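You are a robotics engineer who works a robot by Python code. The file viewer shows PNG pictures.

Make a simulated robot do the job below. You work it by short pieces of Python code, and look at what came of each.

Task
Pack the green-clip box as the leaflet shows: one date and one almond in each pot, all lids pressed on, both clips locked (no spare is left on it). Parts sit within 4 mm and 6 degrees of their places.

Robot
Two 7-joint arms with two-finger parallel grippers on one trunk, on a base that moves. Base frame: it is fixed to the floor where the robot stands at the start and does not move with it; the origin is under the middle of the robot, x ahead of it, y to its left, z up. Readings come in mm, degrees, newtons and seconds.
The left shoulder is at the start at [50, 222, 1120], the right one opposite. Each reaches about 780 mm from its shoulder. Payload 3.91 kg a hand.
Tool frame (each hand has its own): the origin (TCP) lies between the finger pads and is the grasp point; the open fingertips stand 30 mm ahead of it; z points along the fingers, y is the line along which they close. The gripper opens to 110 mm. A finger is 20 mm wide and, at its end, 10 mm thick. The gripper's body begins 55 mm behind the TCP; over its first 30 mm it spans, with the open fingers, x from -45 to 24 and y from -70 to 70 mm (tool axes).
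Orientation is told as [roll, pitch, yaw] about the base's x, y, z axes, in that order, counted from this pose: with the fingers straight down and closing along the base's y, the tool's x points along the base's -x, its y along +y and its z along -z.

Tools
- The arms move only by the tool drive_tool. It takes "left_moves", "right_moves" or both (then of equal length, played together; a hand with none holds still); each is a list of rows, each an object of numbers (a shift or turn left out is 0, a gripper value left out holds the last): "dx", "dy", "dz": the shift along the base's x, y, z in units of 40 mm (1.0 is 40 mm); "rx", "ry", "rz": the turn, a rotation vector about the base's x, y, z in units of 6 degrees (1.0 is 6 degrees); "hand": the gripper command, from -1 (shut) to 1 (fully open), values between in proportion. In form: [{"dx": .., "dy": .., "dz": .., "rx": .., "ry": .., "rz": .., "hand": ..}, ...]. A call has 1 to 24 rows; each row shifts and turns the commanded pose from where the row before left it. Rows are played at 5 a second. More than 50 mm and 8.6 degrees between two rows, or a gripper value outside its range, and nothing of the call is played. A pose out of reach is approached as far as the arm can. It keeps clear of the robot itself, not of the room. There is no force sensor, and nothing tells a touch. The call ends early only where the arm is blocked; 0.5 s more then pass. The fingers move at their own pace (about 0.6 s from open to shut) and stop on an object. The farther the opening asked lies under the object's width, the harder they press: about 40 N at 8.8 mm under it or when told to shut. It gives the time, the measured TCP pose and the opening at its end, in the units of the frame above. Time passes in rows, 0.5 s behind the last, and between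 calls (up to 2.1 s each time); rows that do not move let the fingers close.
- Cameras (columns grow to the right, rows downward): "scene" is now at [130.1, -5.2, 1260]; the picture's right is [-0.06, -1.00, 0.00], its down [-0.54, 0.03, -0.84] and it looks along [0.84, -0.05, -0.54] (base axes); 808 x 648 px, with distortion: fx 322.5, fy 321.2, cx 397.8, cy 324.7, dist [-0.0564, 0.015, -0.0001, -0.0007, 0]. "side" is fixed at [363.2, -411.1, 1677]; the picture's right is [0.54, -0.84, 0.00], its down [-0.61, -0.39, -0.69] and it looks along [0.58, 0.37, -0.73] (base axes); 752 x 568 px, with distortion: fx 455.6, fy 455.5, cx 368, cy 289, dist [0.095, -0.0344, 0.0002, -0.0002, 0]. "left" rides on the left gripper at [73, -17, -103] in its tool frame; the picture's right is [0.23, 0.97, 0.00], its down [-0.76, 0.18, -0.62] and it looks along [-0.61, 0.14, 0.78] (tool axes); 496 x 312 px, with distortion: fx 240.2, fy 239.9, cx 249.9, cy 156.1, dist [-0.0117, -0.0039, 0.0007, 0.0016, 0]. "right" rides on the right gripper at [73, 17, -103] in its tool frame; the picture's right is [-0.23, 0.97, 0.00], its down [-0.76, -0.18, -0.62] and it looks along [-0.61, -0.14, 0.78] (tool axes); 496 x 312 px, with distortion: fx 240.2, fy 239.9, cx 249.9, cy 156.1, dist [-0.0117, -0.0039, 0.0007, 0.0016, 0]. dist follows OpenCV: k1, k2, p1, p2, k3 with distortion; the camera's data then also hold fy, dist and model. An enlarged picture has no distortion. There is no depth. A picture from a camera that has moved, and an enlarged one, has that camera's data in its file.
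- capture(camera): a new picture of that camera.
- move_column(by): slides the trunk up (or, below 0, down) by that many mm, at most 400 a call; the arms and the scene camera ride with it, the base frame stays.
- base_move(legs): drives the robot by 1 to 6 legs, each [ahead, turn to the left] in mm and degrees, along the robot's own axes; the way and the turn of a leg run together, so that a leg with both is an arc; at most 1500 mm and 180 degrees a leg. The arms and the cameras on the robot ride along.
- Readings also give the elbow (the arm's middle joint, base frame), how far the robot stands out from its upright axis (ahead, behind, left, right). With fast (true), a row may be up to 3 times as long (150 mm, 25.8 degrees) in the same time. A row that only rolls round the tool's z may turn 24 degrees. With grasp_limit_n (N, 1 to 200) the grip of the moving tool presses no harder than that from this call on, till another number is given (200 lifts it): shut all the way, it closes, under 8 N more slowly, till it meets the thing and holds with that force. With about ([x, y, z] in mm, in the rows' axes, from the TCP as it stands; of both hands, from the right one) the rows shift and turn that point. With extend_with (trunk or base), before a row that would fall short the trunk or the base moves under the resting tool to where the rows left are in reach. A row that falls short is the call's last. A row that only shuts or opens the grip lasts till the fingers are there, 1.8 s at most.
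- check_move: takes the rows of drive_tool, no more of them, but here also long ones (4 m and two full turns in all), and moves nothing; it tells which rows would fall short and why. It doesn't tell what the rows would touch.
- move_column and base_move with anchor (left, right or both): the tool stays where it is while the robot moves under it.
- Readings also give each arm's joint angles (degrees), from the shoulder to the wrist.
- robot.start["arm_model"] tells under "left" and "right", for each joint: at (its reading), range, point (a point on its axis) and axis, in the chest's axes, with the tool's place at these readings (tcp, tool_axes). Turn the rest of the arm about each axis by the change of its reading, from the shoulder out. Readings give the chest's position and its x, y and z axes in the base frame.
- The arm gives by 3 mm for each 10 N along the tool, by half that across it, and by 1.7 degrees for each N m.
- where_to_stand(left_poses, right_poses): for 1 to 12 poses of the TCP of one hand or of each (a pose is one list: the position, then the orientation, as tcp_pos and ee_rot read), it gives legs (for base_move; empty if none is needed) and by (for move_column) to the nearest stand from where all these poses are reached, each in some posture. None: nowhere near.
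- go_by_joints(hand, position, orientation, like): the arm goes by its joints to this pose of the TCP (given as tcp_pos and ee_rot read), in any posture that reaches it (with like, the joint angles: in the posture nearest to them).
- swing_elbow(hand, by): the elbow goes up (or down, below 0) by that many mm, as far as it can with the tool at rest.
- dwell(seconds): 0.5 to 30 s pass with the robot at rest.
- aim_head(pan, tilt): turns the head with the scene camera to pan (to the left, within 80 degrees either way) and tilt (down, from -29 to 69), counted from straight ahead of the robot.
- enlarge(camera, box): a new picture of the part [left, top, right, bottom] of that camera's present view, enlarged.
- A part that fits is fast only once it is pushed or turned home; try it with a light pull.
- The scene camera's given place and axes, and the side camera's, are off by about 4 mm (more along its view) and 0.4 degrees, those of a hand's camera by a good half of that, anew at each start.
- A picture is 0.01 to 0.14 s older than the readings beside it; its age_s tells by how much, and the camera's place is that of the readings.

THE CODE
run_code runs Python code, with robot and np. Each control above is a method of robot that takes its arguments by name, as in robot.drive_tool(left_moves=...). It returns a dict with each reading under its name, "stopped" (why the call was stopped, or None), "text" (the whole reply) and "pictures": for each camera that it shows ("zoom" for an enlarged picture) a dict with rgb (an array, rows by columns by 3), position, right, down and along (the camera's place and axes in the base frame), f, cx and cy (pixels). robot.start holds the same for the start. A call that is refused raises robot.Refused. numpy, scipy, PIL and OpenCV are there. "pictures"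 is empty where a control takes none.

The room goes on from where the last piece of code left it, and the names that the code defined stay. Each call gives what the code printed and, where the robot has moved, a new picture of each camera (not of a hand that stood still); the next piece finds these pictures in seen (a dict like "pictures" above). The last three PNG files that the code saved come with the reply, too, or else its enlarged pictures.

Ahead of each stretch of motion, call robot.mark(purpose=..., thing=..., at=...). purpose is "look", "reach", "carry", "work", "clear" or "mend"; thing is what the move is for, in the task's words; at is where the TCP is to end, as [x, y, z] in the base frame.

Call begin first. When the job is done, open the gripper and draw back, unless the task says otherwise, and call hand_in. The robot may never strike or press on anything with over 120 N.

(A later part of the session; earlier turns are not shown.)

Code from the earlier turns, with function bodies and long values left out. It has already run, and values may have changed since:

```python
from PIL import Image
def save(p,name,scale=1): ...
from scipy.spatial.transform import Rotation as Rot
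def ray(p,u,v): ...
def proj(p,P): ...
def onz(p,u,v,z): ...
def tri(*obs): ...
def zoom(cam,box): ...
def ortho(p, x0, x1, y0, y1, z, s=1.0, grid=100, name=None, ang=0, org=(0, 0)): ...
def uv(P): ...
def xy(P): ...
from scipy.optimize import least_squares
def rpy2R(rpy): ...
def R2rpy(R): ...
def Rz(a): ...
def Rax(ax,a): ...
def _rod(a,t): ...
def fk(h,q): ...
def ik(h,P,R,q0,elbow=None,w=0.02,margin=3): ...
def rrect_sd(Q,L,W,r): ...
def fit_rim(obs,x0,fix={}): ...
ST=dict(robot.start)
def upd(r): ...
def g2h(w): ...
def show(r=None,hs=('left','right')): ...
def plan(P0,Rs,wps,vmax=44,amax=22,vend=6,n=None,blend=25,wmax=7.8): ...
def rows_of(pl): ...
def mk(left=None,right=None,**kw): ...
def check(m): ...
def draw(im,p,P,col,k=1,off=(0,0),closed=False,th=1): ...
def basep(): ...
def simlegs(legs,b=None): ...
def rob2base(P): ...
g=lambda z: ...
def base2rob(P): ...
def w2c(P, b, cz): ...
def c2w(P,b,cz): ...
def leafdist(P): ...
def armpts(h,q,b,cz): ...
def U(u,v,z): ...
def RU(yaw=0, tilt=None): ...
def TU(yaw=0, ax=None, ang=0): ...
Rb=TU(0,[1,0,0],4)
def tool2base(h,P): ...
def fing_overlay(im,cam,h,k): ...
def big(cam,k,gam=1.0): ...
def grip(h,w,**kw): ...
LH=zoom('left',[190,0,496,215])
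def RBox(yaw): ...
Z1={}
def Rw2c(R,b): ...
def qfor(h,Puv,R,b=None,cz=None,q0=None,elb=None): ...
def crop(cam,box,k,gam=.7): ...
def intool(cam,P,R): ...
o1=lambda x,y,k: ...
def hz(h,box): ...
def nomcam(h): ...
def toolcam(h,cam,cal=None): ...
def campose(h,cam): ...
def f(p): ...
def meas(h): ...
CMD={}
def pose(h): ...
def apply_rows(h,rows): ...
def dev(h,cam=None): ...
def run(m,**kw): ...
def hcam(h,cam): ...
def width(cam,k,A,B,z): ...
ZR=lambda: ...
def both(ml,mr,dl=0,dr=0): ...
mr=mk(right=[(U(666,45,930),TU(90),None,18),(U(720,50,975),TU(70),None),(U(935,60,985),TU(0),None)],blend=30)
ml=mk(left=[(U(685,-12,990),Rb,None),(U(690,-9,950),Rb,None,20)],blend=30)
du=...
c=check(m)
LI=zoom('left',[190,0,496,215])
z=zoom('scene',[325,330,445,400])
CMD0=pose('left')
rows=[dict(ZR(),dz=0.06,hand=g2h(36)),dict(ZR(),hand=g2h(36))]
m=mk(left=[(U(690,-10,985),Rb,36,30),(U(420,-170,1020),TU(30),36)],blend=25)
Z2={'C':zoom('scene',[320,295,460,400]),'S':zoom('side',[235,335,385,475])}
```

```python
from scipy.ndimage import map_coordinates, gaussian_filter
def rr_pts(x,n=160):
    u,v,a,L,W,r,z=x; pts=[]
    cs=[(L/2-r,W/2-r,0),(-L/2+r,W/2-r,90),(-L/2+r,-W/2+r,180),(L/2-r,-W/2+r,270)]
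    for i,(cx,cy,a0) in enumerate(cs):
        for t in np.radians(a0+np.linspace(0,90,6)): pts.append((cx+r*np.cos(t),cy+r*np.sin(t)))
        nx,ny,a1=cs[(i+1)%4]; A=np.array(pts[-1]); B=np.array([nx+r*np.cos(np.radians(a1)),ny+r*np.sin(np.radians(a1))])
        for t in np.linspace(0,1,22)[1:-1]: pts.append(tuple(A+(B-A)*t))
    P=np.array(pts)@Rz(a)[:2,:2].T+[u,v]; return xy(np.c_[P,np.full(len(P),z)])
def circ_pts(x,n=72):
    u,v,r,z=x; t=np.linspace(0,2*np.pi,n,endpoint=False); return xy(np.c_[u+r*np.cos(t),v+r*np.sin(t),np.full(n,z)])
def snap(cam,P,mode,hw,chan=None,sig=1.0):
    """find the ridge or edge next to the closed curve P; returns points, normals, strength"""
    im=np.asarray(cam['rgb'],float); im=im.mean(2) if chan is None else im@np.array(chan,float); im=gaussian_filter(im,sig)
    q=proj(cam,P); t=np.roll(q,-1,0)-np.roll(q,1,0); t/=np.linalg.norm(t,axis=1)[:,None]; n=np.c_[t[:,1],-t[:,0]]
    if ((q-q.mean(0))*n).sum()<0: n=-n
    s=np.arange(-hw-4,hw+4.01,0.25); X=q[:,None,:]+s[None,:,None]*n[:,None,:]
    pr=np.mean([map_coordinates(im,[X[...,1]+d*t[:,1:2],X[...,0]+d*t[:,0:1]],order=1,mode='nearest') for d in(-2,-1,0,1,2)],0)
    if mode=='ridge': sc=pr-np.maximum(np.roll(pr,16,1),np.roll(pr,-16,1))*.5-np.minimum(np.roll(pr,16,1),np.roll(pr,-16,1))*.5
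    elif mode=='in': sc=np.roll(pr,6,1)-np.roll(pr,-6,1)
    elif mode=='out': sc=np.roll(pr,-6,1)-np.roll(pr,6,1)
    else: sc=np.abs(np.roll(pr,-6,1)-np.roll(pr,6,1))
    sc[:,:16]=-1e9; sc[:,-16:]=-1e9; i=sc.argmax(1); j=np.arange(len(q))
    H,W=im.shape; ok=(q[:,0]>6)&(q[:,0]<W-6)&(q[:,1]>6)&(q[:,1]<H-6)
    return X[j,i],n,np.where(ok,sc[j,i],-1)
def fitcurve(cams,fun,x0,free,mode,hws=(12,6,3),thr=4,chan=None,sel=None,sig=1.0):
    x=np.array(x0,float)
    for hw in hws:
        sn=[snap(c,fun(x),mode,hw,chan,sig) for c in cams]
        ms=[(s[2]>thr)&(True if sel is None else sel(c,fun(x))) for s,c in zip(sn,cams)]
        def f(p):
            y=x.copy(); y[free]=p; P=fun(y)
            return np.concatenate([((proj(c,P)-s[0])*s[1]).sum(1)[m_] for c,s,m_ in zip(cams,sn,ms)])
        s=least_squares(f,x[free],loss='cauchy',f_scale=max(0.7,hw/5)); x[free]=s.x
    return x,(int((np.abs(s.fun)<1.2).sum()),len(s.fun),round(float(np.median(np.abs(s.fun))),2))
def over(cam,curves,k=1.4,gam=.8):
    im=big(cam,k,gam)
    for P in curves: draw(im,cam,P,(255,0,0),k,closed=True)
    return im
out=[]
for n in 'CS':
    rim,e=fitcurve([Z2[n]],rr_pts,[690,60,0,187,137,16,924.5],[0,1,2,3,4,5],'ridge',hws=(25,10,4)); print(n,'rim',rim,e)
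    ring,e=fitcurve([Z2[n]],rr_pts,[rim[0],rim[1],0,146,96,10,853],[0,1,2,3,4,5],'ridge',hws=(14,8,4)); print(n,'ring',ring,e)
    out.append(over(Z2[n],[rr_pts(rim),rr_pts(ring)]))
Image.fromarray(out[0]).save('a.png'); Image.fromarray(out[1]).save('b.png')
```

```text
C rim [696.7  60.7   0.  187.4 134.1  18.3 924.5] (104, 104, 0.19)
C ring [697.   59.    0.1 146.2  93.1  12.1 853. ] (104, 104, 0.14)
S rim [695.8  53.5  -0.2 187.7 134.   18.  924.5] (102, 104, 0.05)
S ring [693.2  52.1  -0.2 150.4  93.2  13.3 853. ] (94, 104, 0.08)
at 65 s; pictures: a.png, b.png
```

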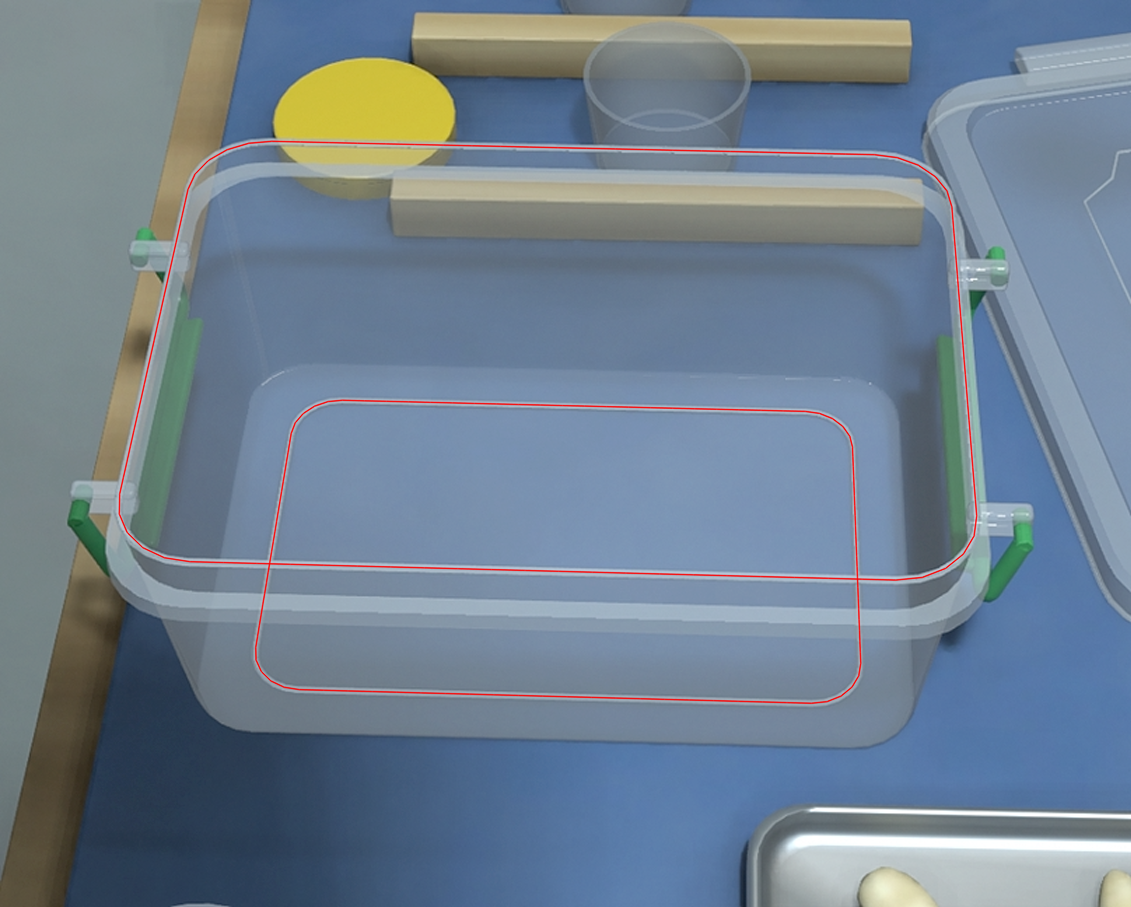

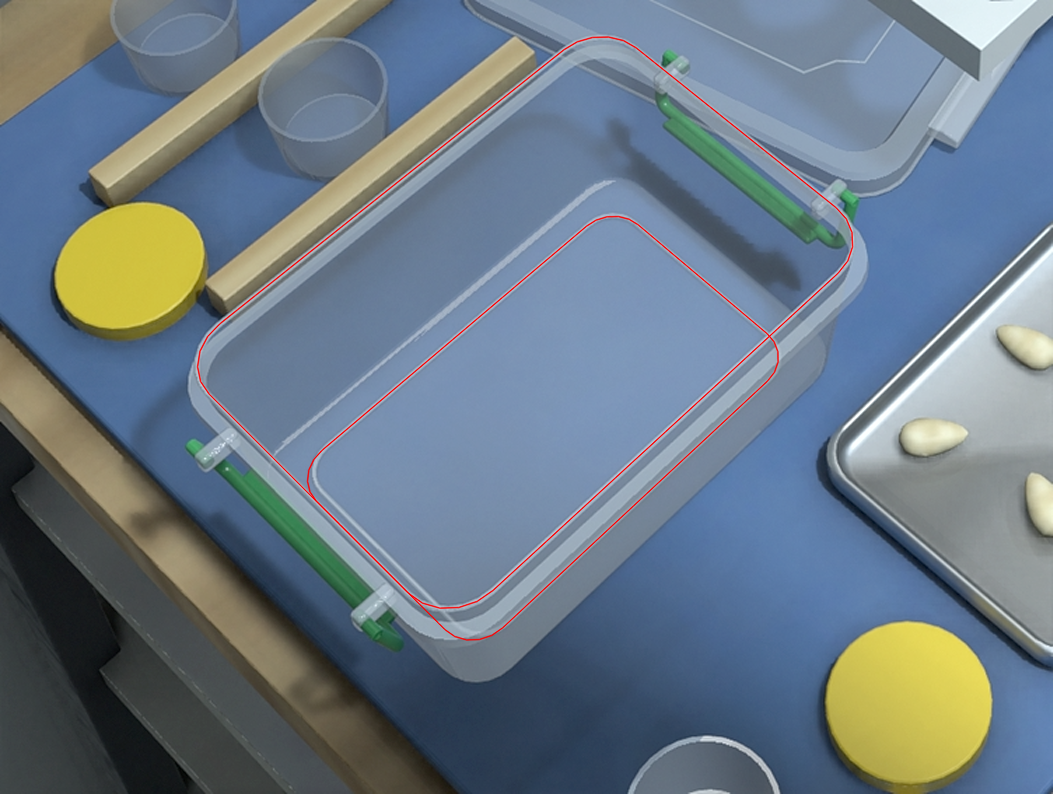

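```python
robot.mark(purpose='carry',thing='insert',at=U(692.5,60.5,906).tolist())
m=mk(right=[(U(720,60.5,1000),TU(0),None),(U(692.5,60.5,987),TU(0),None,15)],blend=20); r=run(m)
Z3={'C':zoom('scene',[320,285,460,400]),'S':zoom('side',[235,335,385,475]),'H':hz('right',[70,0,430,200])}
Image.fromarray(big(Z3['C'],1.4,.8)).save('a.png'); Image.fromarray(big(Z3['H'],2.4,.8)).save('b.png')
```

```text
t 67.3 chest 1239.5 base [644.5, -598.7, 101.2]
  right cmd [692.5  60.5 987. ] dev [-1.9  1.  -1.5] [ 0.  -0.  -0.2] w 12.3 q [87.5, 30.1, -98.4, 80.2, -90.5, 80.0, -17.7] elb [ 955.6  -44.6 1225.2]
at 67 s; pictures: scene, right, side, a.png, b.png
```

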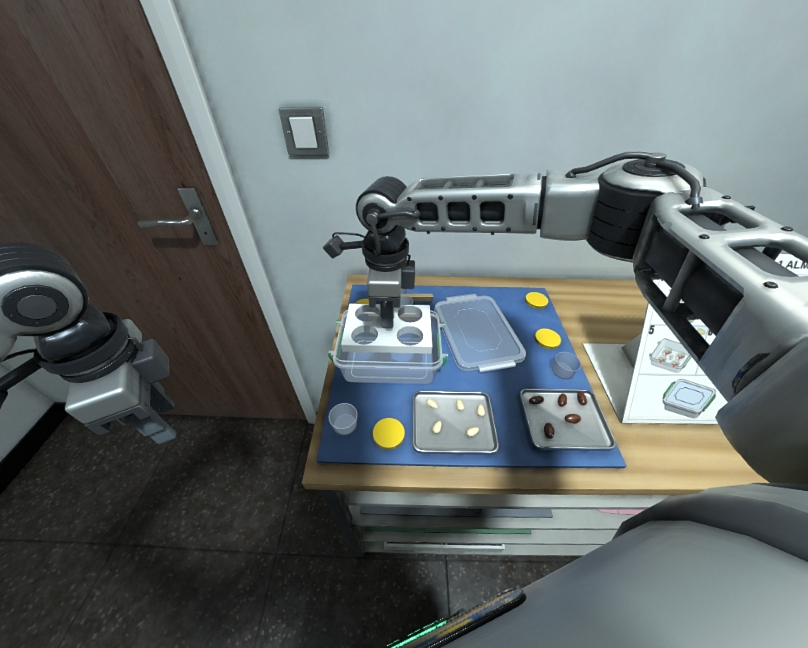

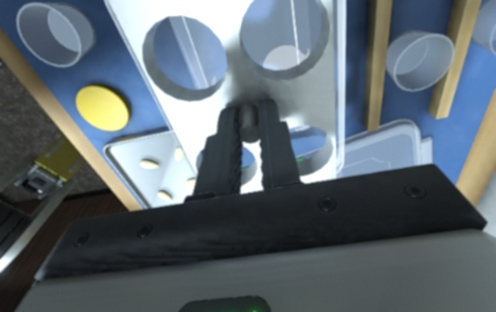

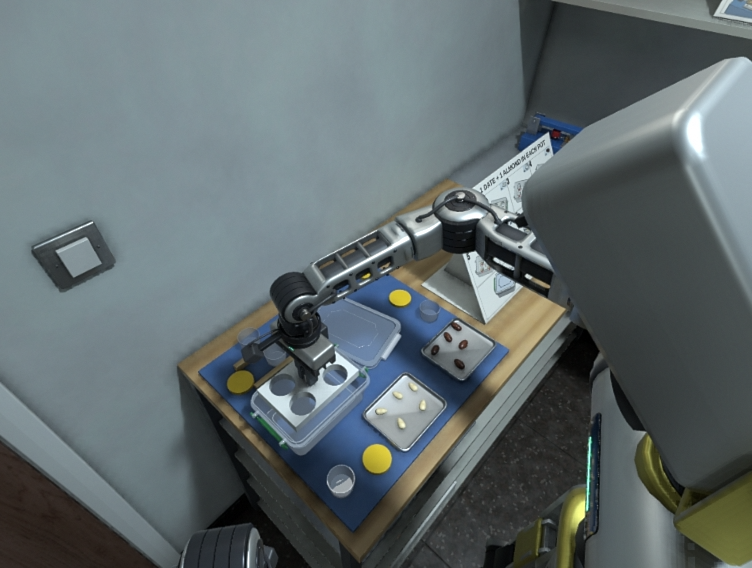

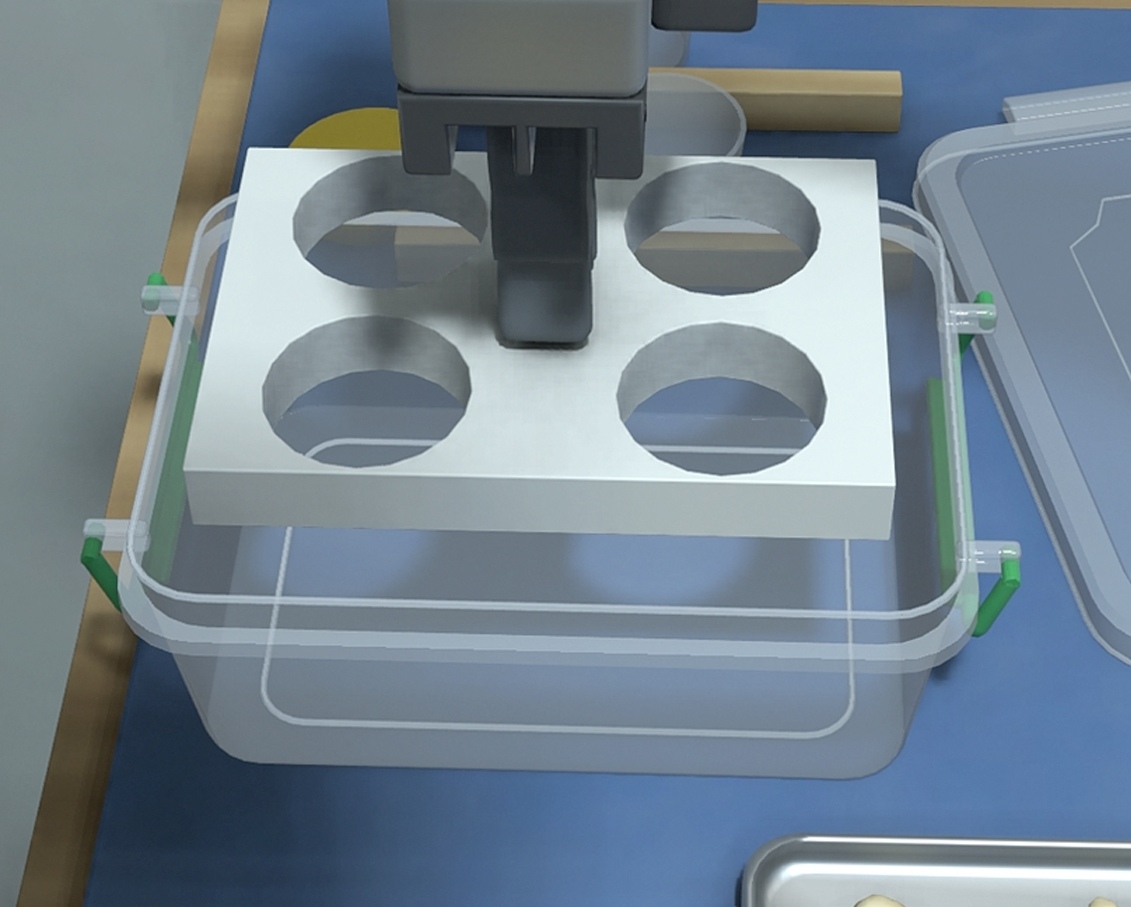

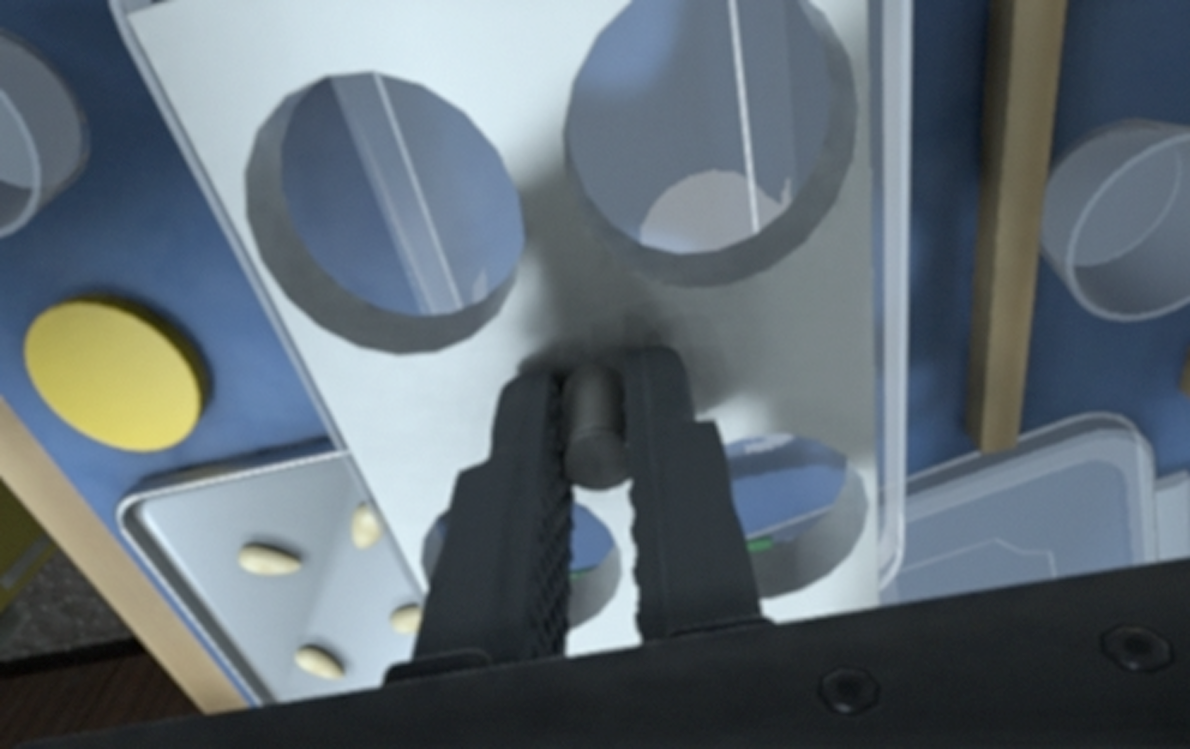

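```python
C=Z3['C']; rim,e=fitcurve([C],rr_pts,[696.7,60.7,0,187.4,134.1,18.3,924.5],[0,1,2],'ridge',hws=(8,4)); print('rim',rim,e)
def fit_corners(cam,k,px,L,W,x0):
    def f(x):
        P=np.array([[-L/2,W/2],[L/2,W/2],[L/2,-W/2],[-L/2,-W/2]])@Rz(x[2])[:2,:2].T+x[:2]
        return (proj(cam,xy(np.c_[P,np.full(4,x[3])]))-(np.array(px)+.5)/k+.5).ravel()
    s=least_squares(f,x0); return s.x,s.fun
print('ins now',*fit_corners(C,1.4,[(248,148),(876,160),(894,488),(184,470)],155,105.7,[696,60,0,953]))
print('ins before',*fit_corners(Z1['ins'],1.5,[(346,120),(946,131),(928,884),(217,868)],105.7,155,[669,45,0,868]))
H=Z3['H']; k=2.4
def lines(cam,k,A,B,z):
    a=uv(np.array([onz(cam,x/k,y/k,z) for x,y in A]));b_=uv(np.array([onz(cam,x/k,y/k,z) for x,y in B])); return a[:,:2].round(1).tolist(),b_[:,:2].round(1).tolist(),round(b_[:,1].mean()-a[:,1].mean(),1),round((b_[:,1].mean()+a[:,1].mean())/2,1)
for z in(925,928): print('rim',z,lines(H,k,[(113,5),(270,310),(415,585)],[(908,5),(904,300),(900,540)],z))
for z in(953,955.5): print('ins',z,lines(H,k,[(130,14),(408,585)],[(868,2),(878,600)],z))
for c0 in([652,31.5],[652,89.5],[733,89.5]):
    x,e=fitcurve([H],circ_pts,[*c0,23.5,954.5],[0,1,2],'out',hws=(12,6,3),thr=8); print(x,e)
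```

```text
rim [696.9  60.8   0.  187.4 134.1  18.3 924.5] (82, 83, 0.21)
ins now [695.5  62.7   0.2 948.7] [ 0.5  0.8 -0.   1.3  0.8 -1.5 -1.3 -0.4]
ins before [670.   46.1   0.4 867.6] [ 0.6 -0.4 -0.9 -0.   0.2  0.3 -0.   0. ]
rim 925 ([[612.6, -8.6], [670.1, -8.7], [754.6, -7.9]], [[644.6, 127.9], [699.7, 127.7], [769.3, 127.3]], np.float64(136.1), np.float64(59.6))
rim 928 ([[612.7, -7.1], [669.2, -7.2], [752.2, -6.3]], [[644.1, 127.0], [698.3, 126.8], [766.6, 126.4]], np.float64(133.6), np.float64(59.9))
ins 953 ([[615.3, 7.7], [731.4, 4.9]], [[638.6, 113.7], [762.0, 113.9]], np.float64(107.5), np.float64(60.0))
ins 955.5 ([[615.3, 9.0], [729.4, 6.2]], [[638.3, 113.0], [759.4, 113.2]], np.float64(105.5), np.float64(60.4))
[652.2  32.7  23.1 954.5] (65, 65, 0.23)
[651.9  88.   23.2 954.5] (43, 43, 0.21)
[729.8  85.4  25.6 954.5] (25, 44, 0.82)
at 67 s; pictures: none, as the robot has not moved
```

```python
m=mk(right=[(U(693.8,60,960),TU(0),None,25),(U(693.8,60,918),TU(0),None,25),(U(693.8,60,906),TU(0),None,7)],vend=3); r=run(m)
print(dev('right',robot.capture(camera='right')['pictures']['right']))
Z3={'C':zoom('scene',[320,295,460,400]),'H':hz('right',[70,0,430,200])}
Image.fromarray(big(Z3['C'],1.4,.8)).save('a.png'); Image.fromarray(big(Z3['H'],2.4,.8)).save('b.png')
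```

```text
t 68.9 chest 1239.5 base [644.5, -598.7, 101.2]
  right cmd [693.8  60.  906. ] dev [-0.4 -0.  -1.1] [ 0.1 -0.  -0.2] w 12.3 q [79.4, 27.8, -101.0, 75.2, -95.3, 72.1, -19.0] elb [ 947.1  -49.4 1186.2]
(array([-0.5,  0.9, -1.1]), array([ 0.1,  0.1, -0. ]))
at 69 s; pictures: scene, right, side, a.png, b.png
```

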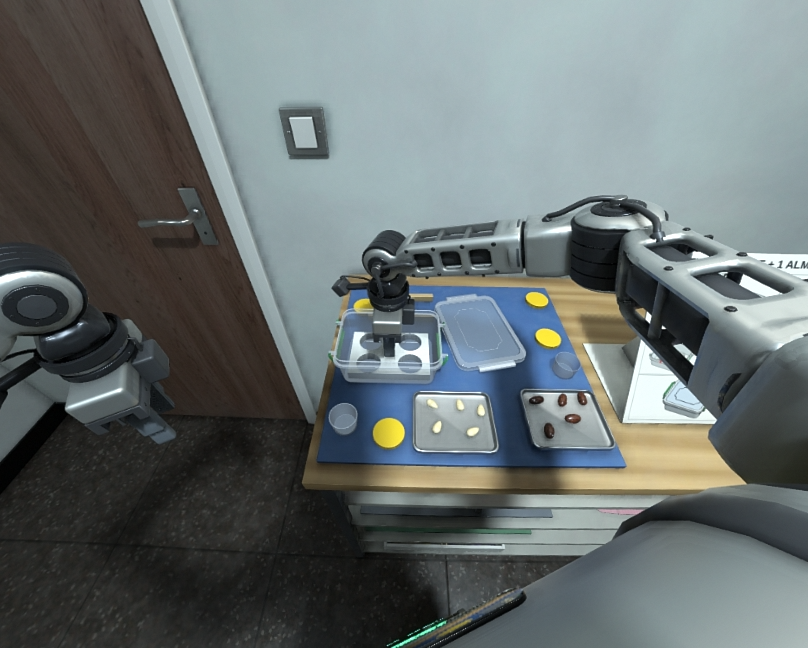

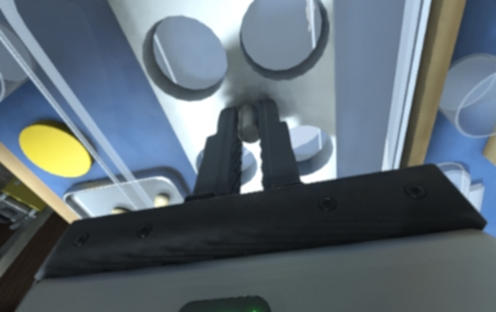

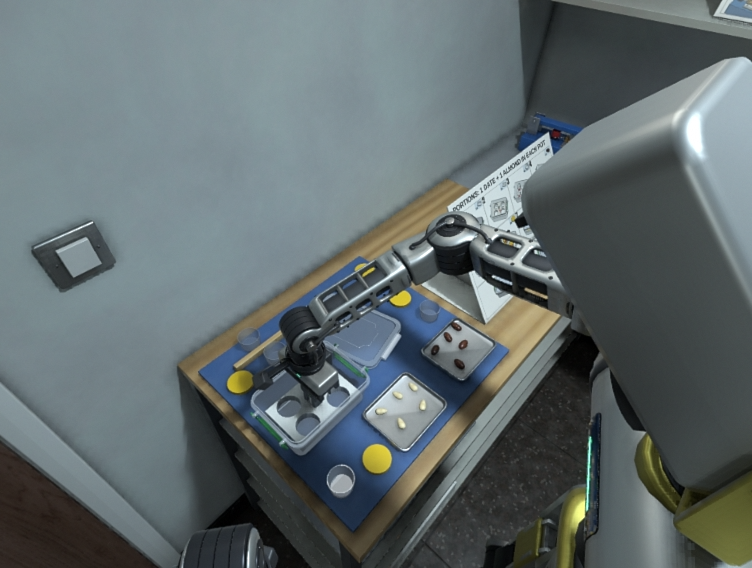

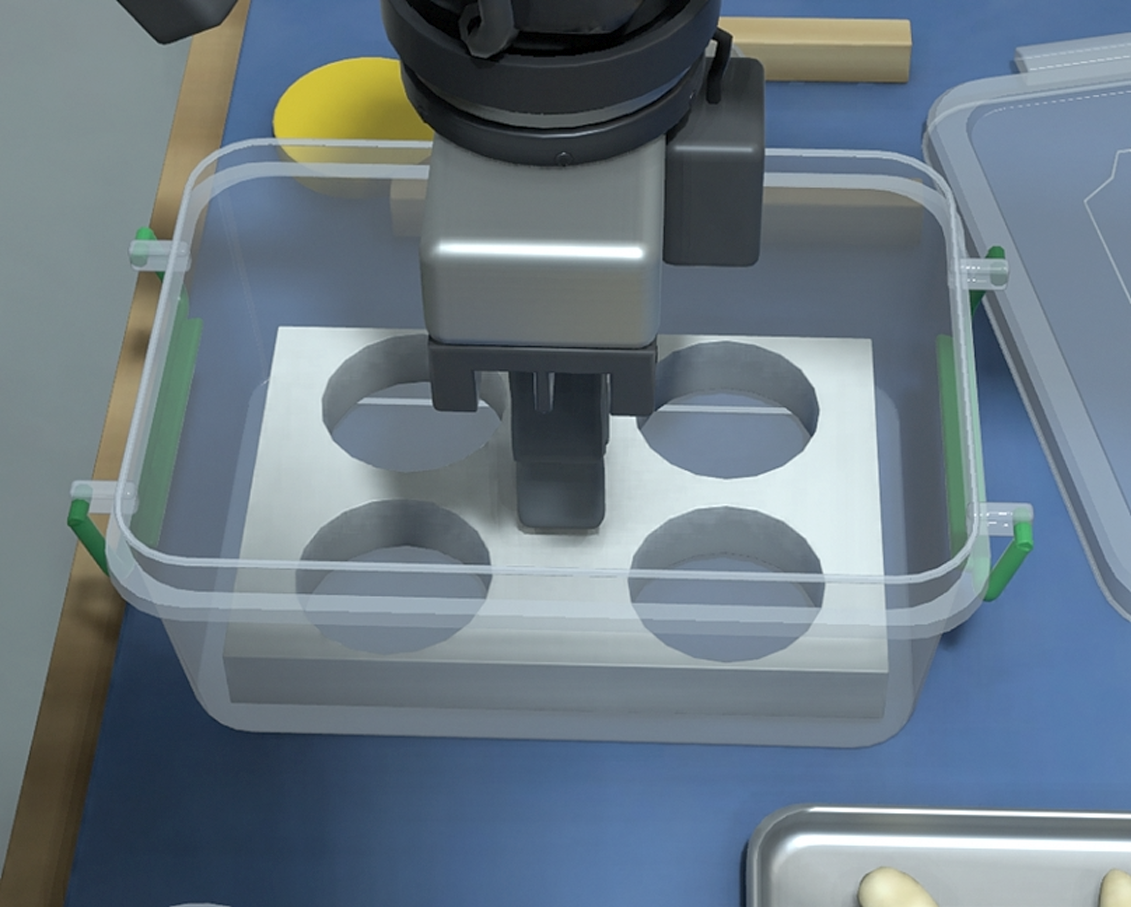

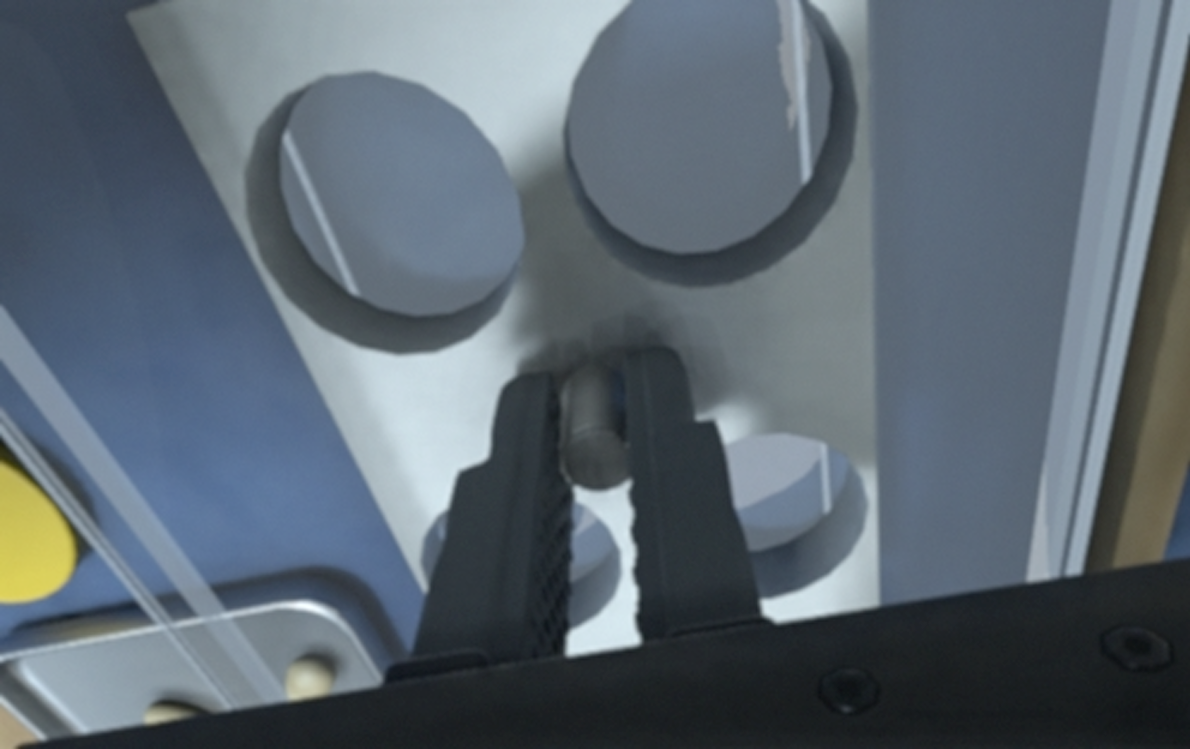

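```python
def seq(h,*parts):
    """parts: waypoint lists (with optional dict of plan options as last item), or ('hand',width[,n]) rows"""
    keep=pose(h); rows=[]
    for p in parts:
        if p[0]=='hand': rr=[dict(hand=g2h(p[1])) for _ in range(p[2] if len(p)>2 else 1)]
        else:
            kw=p[-1] if isinstance(p[-1],dict) else {}; w=p[:-1] if kw else p
            rr=rows_of(plan(*pose(h),w,**kw))
        apply_rows(h,rr); rows+=[dict(ZR(),**r) if len(r)>1 else r for r in rr]
    CMD[h]=list(keep); return {h+'_moves':rows}
_chk=check
def check(m): return _chk({a:[dict(ZR(),**r) for r in b] for a,b in m.items()})
m=seq('right',[(U(693.8,60,904),TU(0),None,4)]); run(m)
robot.mark(purpose='clear',thing='insert',at=U(690,50,985).tolist())
m=seq('right',('hand',34),[(U(693.8,60,950),TU(0),34,30),(U(690,50,990),TU(20),60)]); r=run(m)
Z4={'C':zoom('scene',[320,295,460,400]),'H':hz('right',[70,0,430,200])}
Image.fromarray(big(Z4['C'],1.4,.8)).save('a.png')
rim,e=fitcurve([Z4['C']],rr_pts,[696.7,60.7,0,187.4,134.1,18.3,924.5],[0,1,2],'ridge',hws=(8,4)); print('rim',rim,e)
for c0 in([656,32],[656,88],[737,88],[737,32]): print(*fitcurve([Z4['C']],circ_pts,[*c0,23.2,869.6],[0,1,2],'out',hws=(12,6,3),thr=8))
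for c0 in([653,32],[653,88],[734,88],[734,32]): print(*fitcurve([Z4['H']],circ_pts,[*c0,23.2,873],[0,1,2],'out',hws=(12,6,3),thr=8))
```

```text
t 69.4 chest 1239.5 base [644.5, -598.7, 101.2]
  right cmd [693.8  60.  904. ] dev [-1.8  0.9  2. ] [-0.  -0.1 -0.2] w 12.3 q [79.4, 27.7, -101.1, 74.9, -95.3, 72.2, -19.1] elb [ 947.1  -49.4 1186.2]
t 71.5 chest 1239.1 base [644.5, -598.7, 101.2]
  right cmd [690.  50. 990.] dev [ 0.3 -0.8  0. ] [0.1 0.3 0.1] w 59.6 q [88.8, 30.8, -99.2, 83.8, -90.0, 79.9, -35.2] elb [ 961.3  -44.1 1230.9]
rim [696.8  60.8   0.  187.4 134.1  18.3 924.5] (92, 99, 0.23)
[657.9  33.9  23.4 869.6] (66, 66, 0.23)
[657.6  89.8  23.4 869.6] (72, 72, 0.24)
[737.2  90.3  23.4 869.6] (72, 72, 0.23)
[737.5  34.5  23.4 869.6] (72, 72, 0.21)
[652.6  32.8  23.1 873. ] (54, 54, 0.05)
[652.6  88.   23.1 873. ] (72, 72, 0.04)
[731.6  88.1  22.9 873. ] (56, 56, 0.03)
[731.7  32.9  23.  873. ] (72, 72, 0.03)
at 72 s; pictures: scene, right, side, a.png
```

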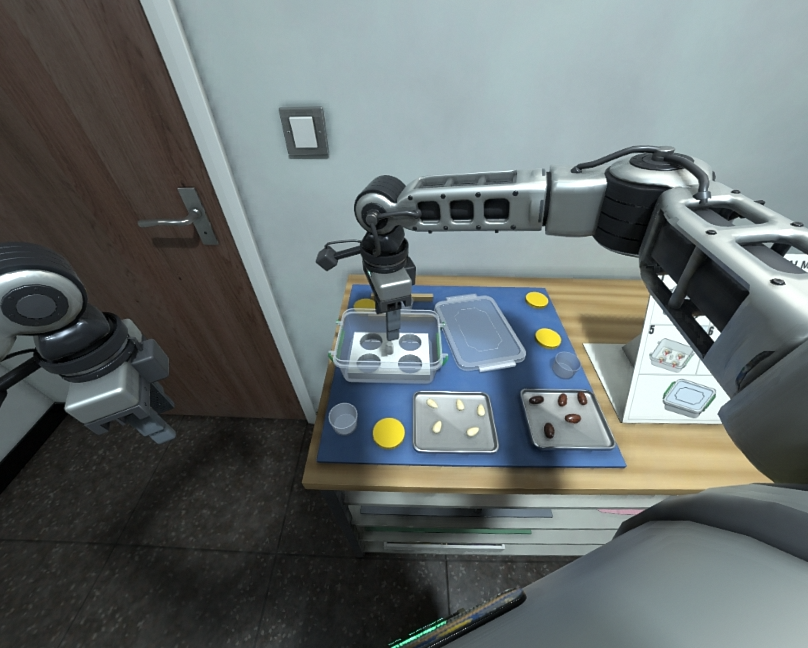

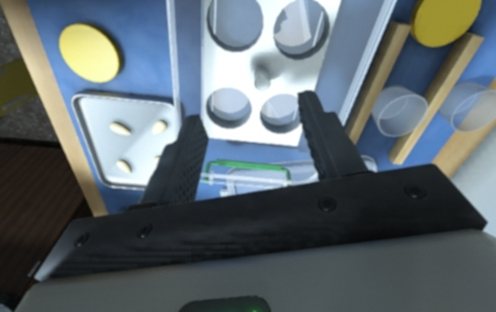

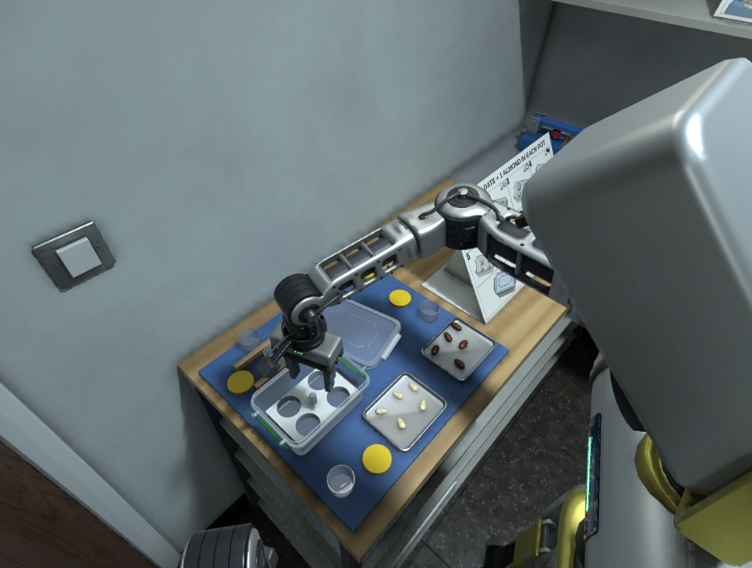

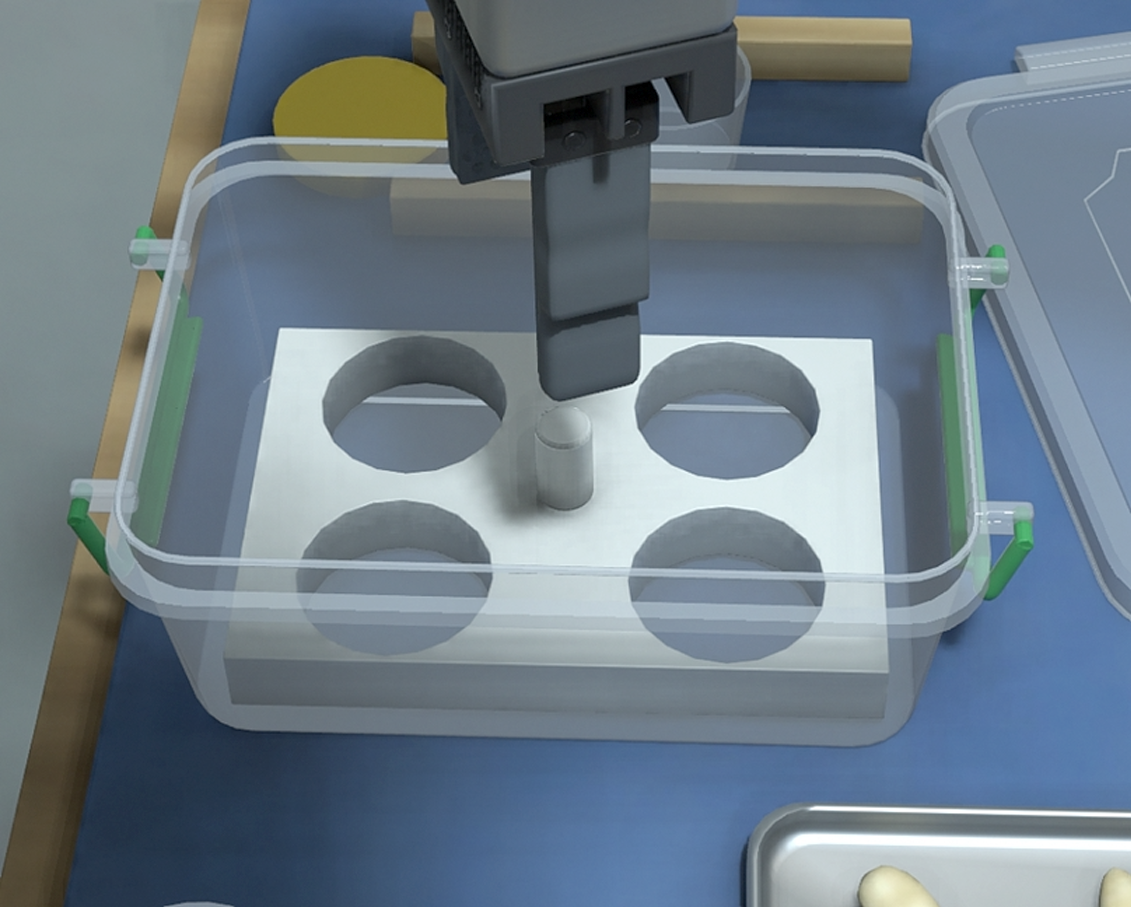

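```python
HOLE={'NL':np.array([652.6,32.8]),'FL':np.array([652.6,88.]),'FR':np.array([731.6,88.1]),'NR':np.array([731.7,32.9])}
def zat(cam,P,half,base=None):
    c=base or robot.capture(camera=cam)['pictures'][cam]
    cc=hcam(cam,c) if cam in('left','right') else c
    q=proj(cc,P)[0]; Hh,W=c['rgb'].shape[:2]; hx=half*W/Hh
    x0=np.clip(q[0]-hx,0,W-2*hx); y0=np.clip(q[1]-half,0,Hh-2*half)
    z=zoom(cam,[int(x0),int(y0),int(x0+2*hx),int(y0+2*half)])
    return hcam(cam,z) if cam in('left','right') else z
YEL=[.5,.5,-1]
cC=robot.capture(camera='scene')['pictures']['scene']; cS=robot.capture(camera='side')['pictures']['side']
zA_=zat('scene',U(660,-100,860),54,cC); Image.fromarray(big(zA_,1.4,.8)).save('a.png')
zS_=zat('side',U(660,-100,860),48,cS); Image.fromarray(big(zS_,1.4,.8)).save('b.png')
zH_=hz('right',[330,0,496,160]); Image.fromarray(big(zH_,2.4,.8)).save('c.png')
for n,z in(('C',zA_),('S',zS_)):
    print(n,'potA rim',*fitcurve([z],circ_pts,[625,-97 if n=='C' else -103,24,882],[0,1,2],'ridge',hws=(25,12,5,3),thr=3))
    print(n,'lid1 top',*fitcurve([z],circ_pts,[704,-103 if n=='C' else -108,27,859],[0,1,2],'in',hws=(20,8,4,3),thr=8))
```

```text
C potA rim [628.  -92.6  28.1 882. ] (23, 41, 1.0)
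C lid1 top [ 703.6 -102.3   26.3  859. ] (72, 72, 0.24)
S potA rim [626.  -94.3  23.  882. ] (72, 72, 0.01)
S lid1 top [ 701.5 -109.9   26.3  859. ] (72, 72, 0.24)
at 72 s; pictures: a.png, b.png, c.png
```

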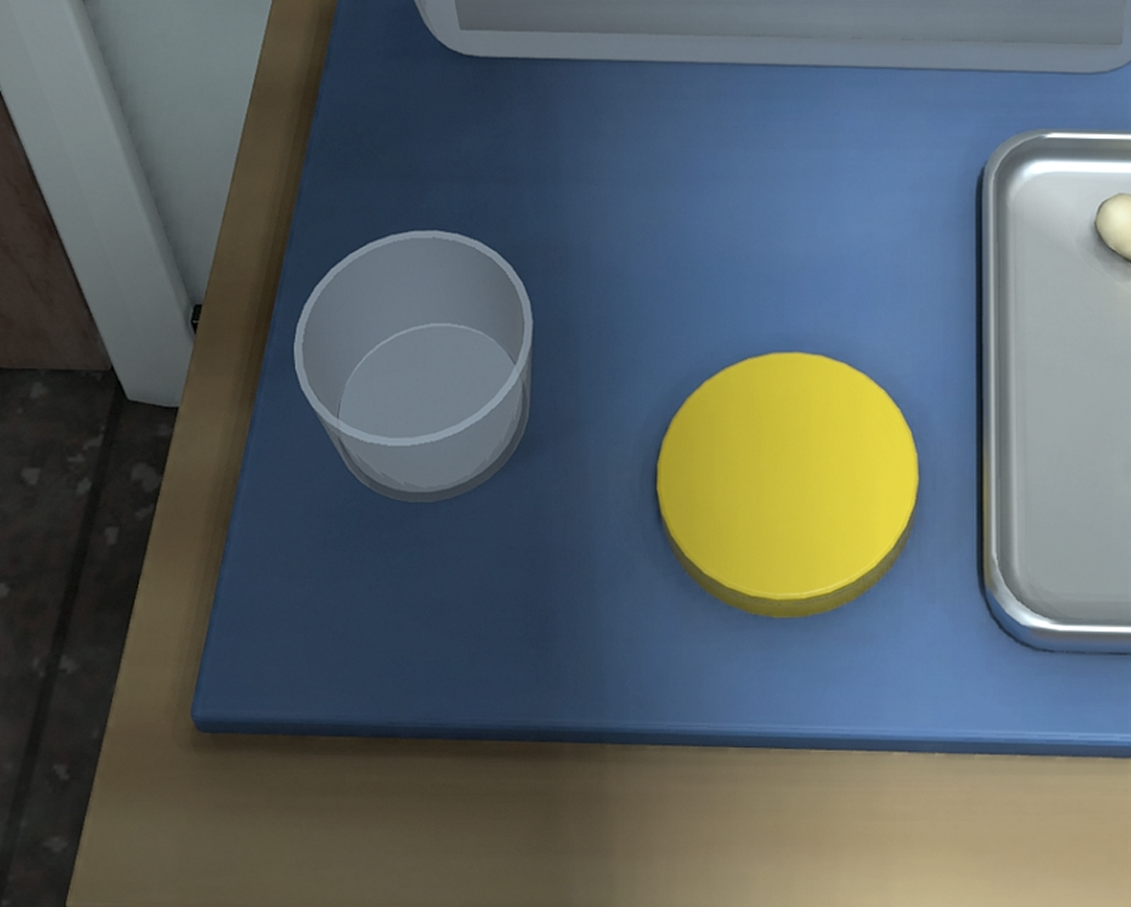

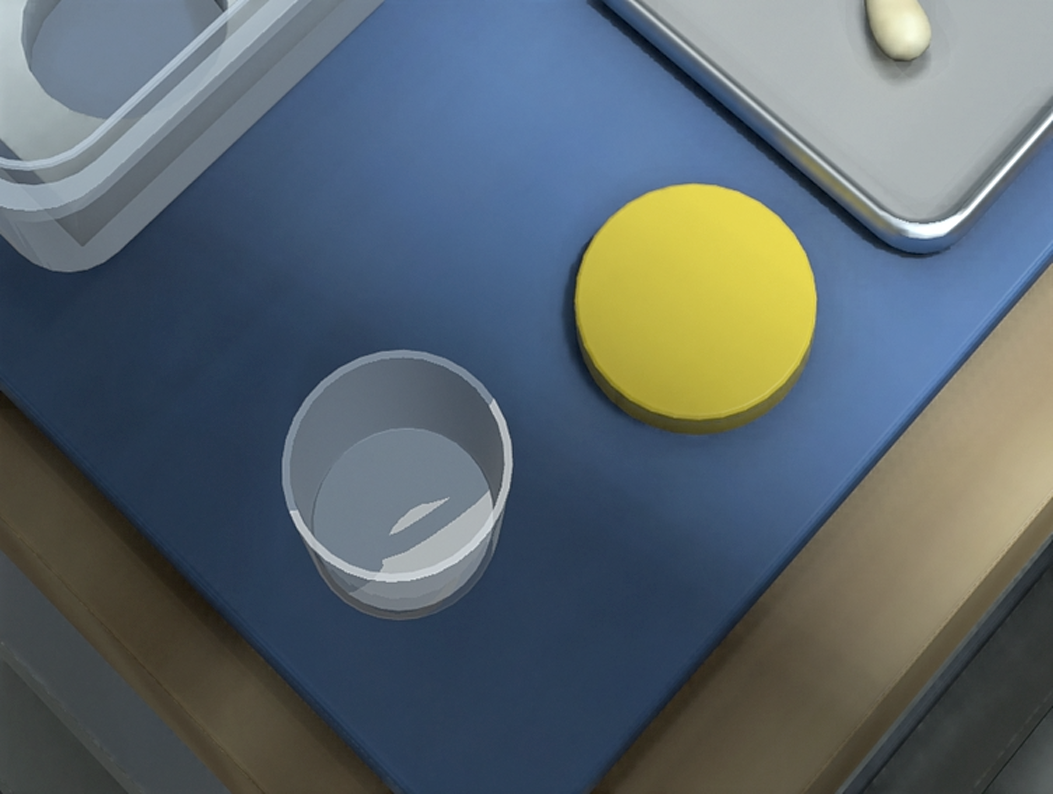

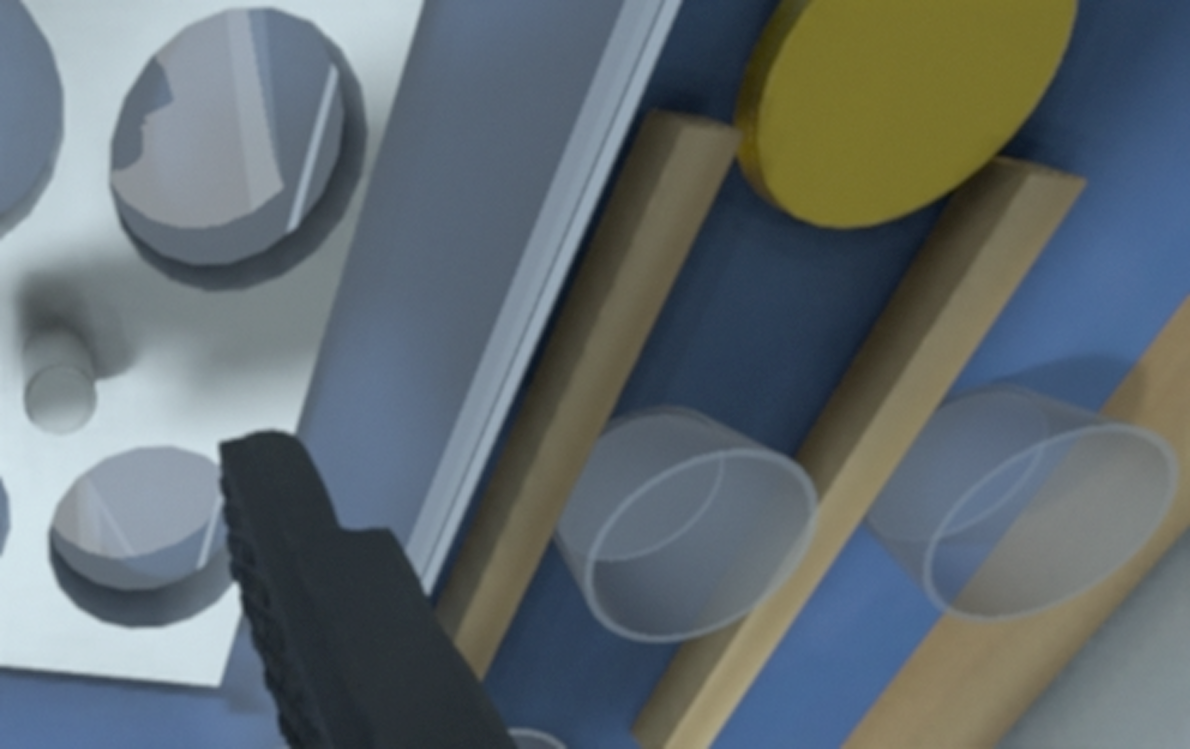

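```python
def circ_from(cam,k,px,z,r=None):
    Q=uv(np.array([onz(cam,(x+.5)/k-.5,(y+.5)/k-.5,z) for x,y in px]))[:,:2]
    f=lambda p: np.linalg.norm(Q-p[:2],axis=1)-(p[2] if r is None else r)
    s=least_squares(f,[*Q.mean(0),23]); 
    if r is not None: s.x[2]=r
    return np.r_[s.x,z]
x=circ_from(zA_,1.4,[(299,350),(420,234),(529,320),(400,441)],882); rimA,e=fitcurve([zA_],circ_pts,x,[0,1,2],'ridge',hws=(5,3),thr=3); print('potA rim',rimA,e)
for z in(846,848.5,851): print('potA bottom',circ_from(zA_,1.4,[(342,455),(375,490),(420,501),(480,484),(515,448),(529,410)],z))
for z in(846,848.5,851): print('lid bottom',circ_from(zA_,1.4,[(678,555),(725,602),(780,617),(840,605),(890,565)],z))
print('side');
for z in(844,848.5,853): print('potA bottom',circ_from(zS_,1.4,[(318,572),(350,607),(400,619),(450,607),(485,572)],z),'lid bottom',circ_from(zS_,1.4,[(600,385),(640,421),(695,434),(750,420),(795,378)],z))
for z in (884,887,890):
    for n,px in(('B',[(590,580),(660,638),(815,505),(745,453)]),('C',[(927,575),(990,618),(1174,470),(1110,426)])):
        x=circ_from(zH_,2.4,px,z); print(n,*fitcurve([zH_],circ_pts,x,[0,1,2],'ridge',hws=(4,3),thr=3))
```

```text
potA rim [628.1 -87.2  23.  882. ] (72, 72, 0.05)
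potA bottom [627.4 -84.5  20.4 846. ]
potA bottom [627.8 -85.8  20.3 848.5]
potA bottom [628.3 -87.1  20.2 851. ]
lid bottom [ 703.5 -101.    25.5  846. ]
lid bottom [ 703.6 -102.3   25.4  848.5]
lid bottom [ 703.7 -103.5   25.3  851. ]
side
potA bottom [628.  -92.1  21.  844. ] lid bottom [ 703.  -108.3   25.8  844. ]
potA bottom [626.9 -93.5  20.9 848.5] lid bottom [ 701.5 -109.6   25.7  848.5]
potA bottom [625.8 -94.8  20.8 853. ] lid bottom [ 700.1 -110.8   25.5  853. ]
B [713.9 204.5  22.6 884. ] (70, 72, 0.23)
C [700.3 275.9  22.7 884. ] (72, 72, 0.24)
B [712.5 202.1  22.3 887. ] (70, 72, 0.23)
C [699.  272.5  22.4 887. ] (72, 72, 0.24)
B [711.1 199.8  22.  890. ] (70, 72, 0.23)
C [697.8 269.2  22.1 890. ] (72, 72, 0.24)
at 72 s; pictures: none, as the robot has not moved
```

```python
def basemove(legs):
    b0=list(ST['robot x, y, heading']); r=upd(robot.base_move(legs=legs)); b1=ST['robot x, y, heading']; print(r['stopped'],basep())
    D=Rz(b1[2]-b0[2])
    for h in('left','right'):
        P=D@(CMD[h][0]-[b0[0],b0[1],0])+[b1[0],b1[1],0]; R=D@CMD[h][1]
        L=[(P,R),meas(h),campose(h,robot.capture(camera=h)['pictures'][h])]; print(h,[uv(l[0]) for l in L])
        CMD[h]=[np.mean([l[0] for l in L],0),Rot.from_matrix([l[1] for l in L]).mean().as_matrix()]
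    return r
robot.mark(purpose='reach',thing='pot',at=U(623.3,-88,906).tolist())
r=basemove([[0,15.5]]); upd(robot.aim_head(pan=-35,tilt=47)); show()
```

```text
None [ 744.8 -470.5  127.8]
left [array([ 351.1, -270.7, 1020. ]), array([ 348.7, -270.9, 1019. ]), array([ 349.8, -270.5, 1019.4])]
right [array([549.5,  15.6, 990. ]), array([548.1,  12.5, 990.3]), array([548.5,  13.8, 989. ])]
t 74.3 stopped None base [646.6, -598.4, 117.3] chest z 1239.1
  left [293.6, -329.9, 1019.1] uv [ 348.8 -270.9] [-0.2, 0.0, 35.7] w 36.2 q [66.3, 47.6, -66.8, 113.6, 77.7, -101.1, -20.1] elb [ 252.9 -539.1 1156.4]
  right [541.2, -87.5, 990.1] uv [548.1  12.6] [0.2, 0.1, 25.5] w 59.6 q [88.7, 30.7, -99.2, 83.6, -90.0, 79.9, -35.1] elb [ 833.3   -1.3 1229.3]
at 74 s; pictures: scene, right, left, side
```

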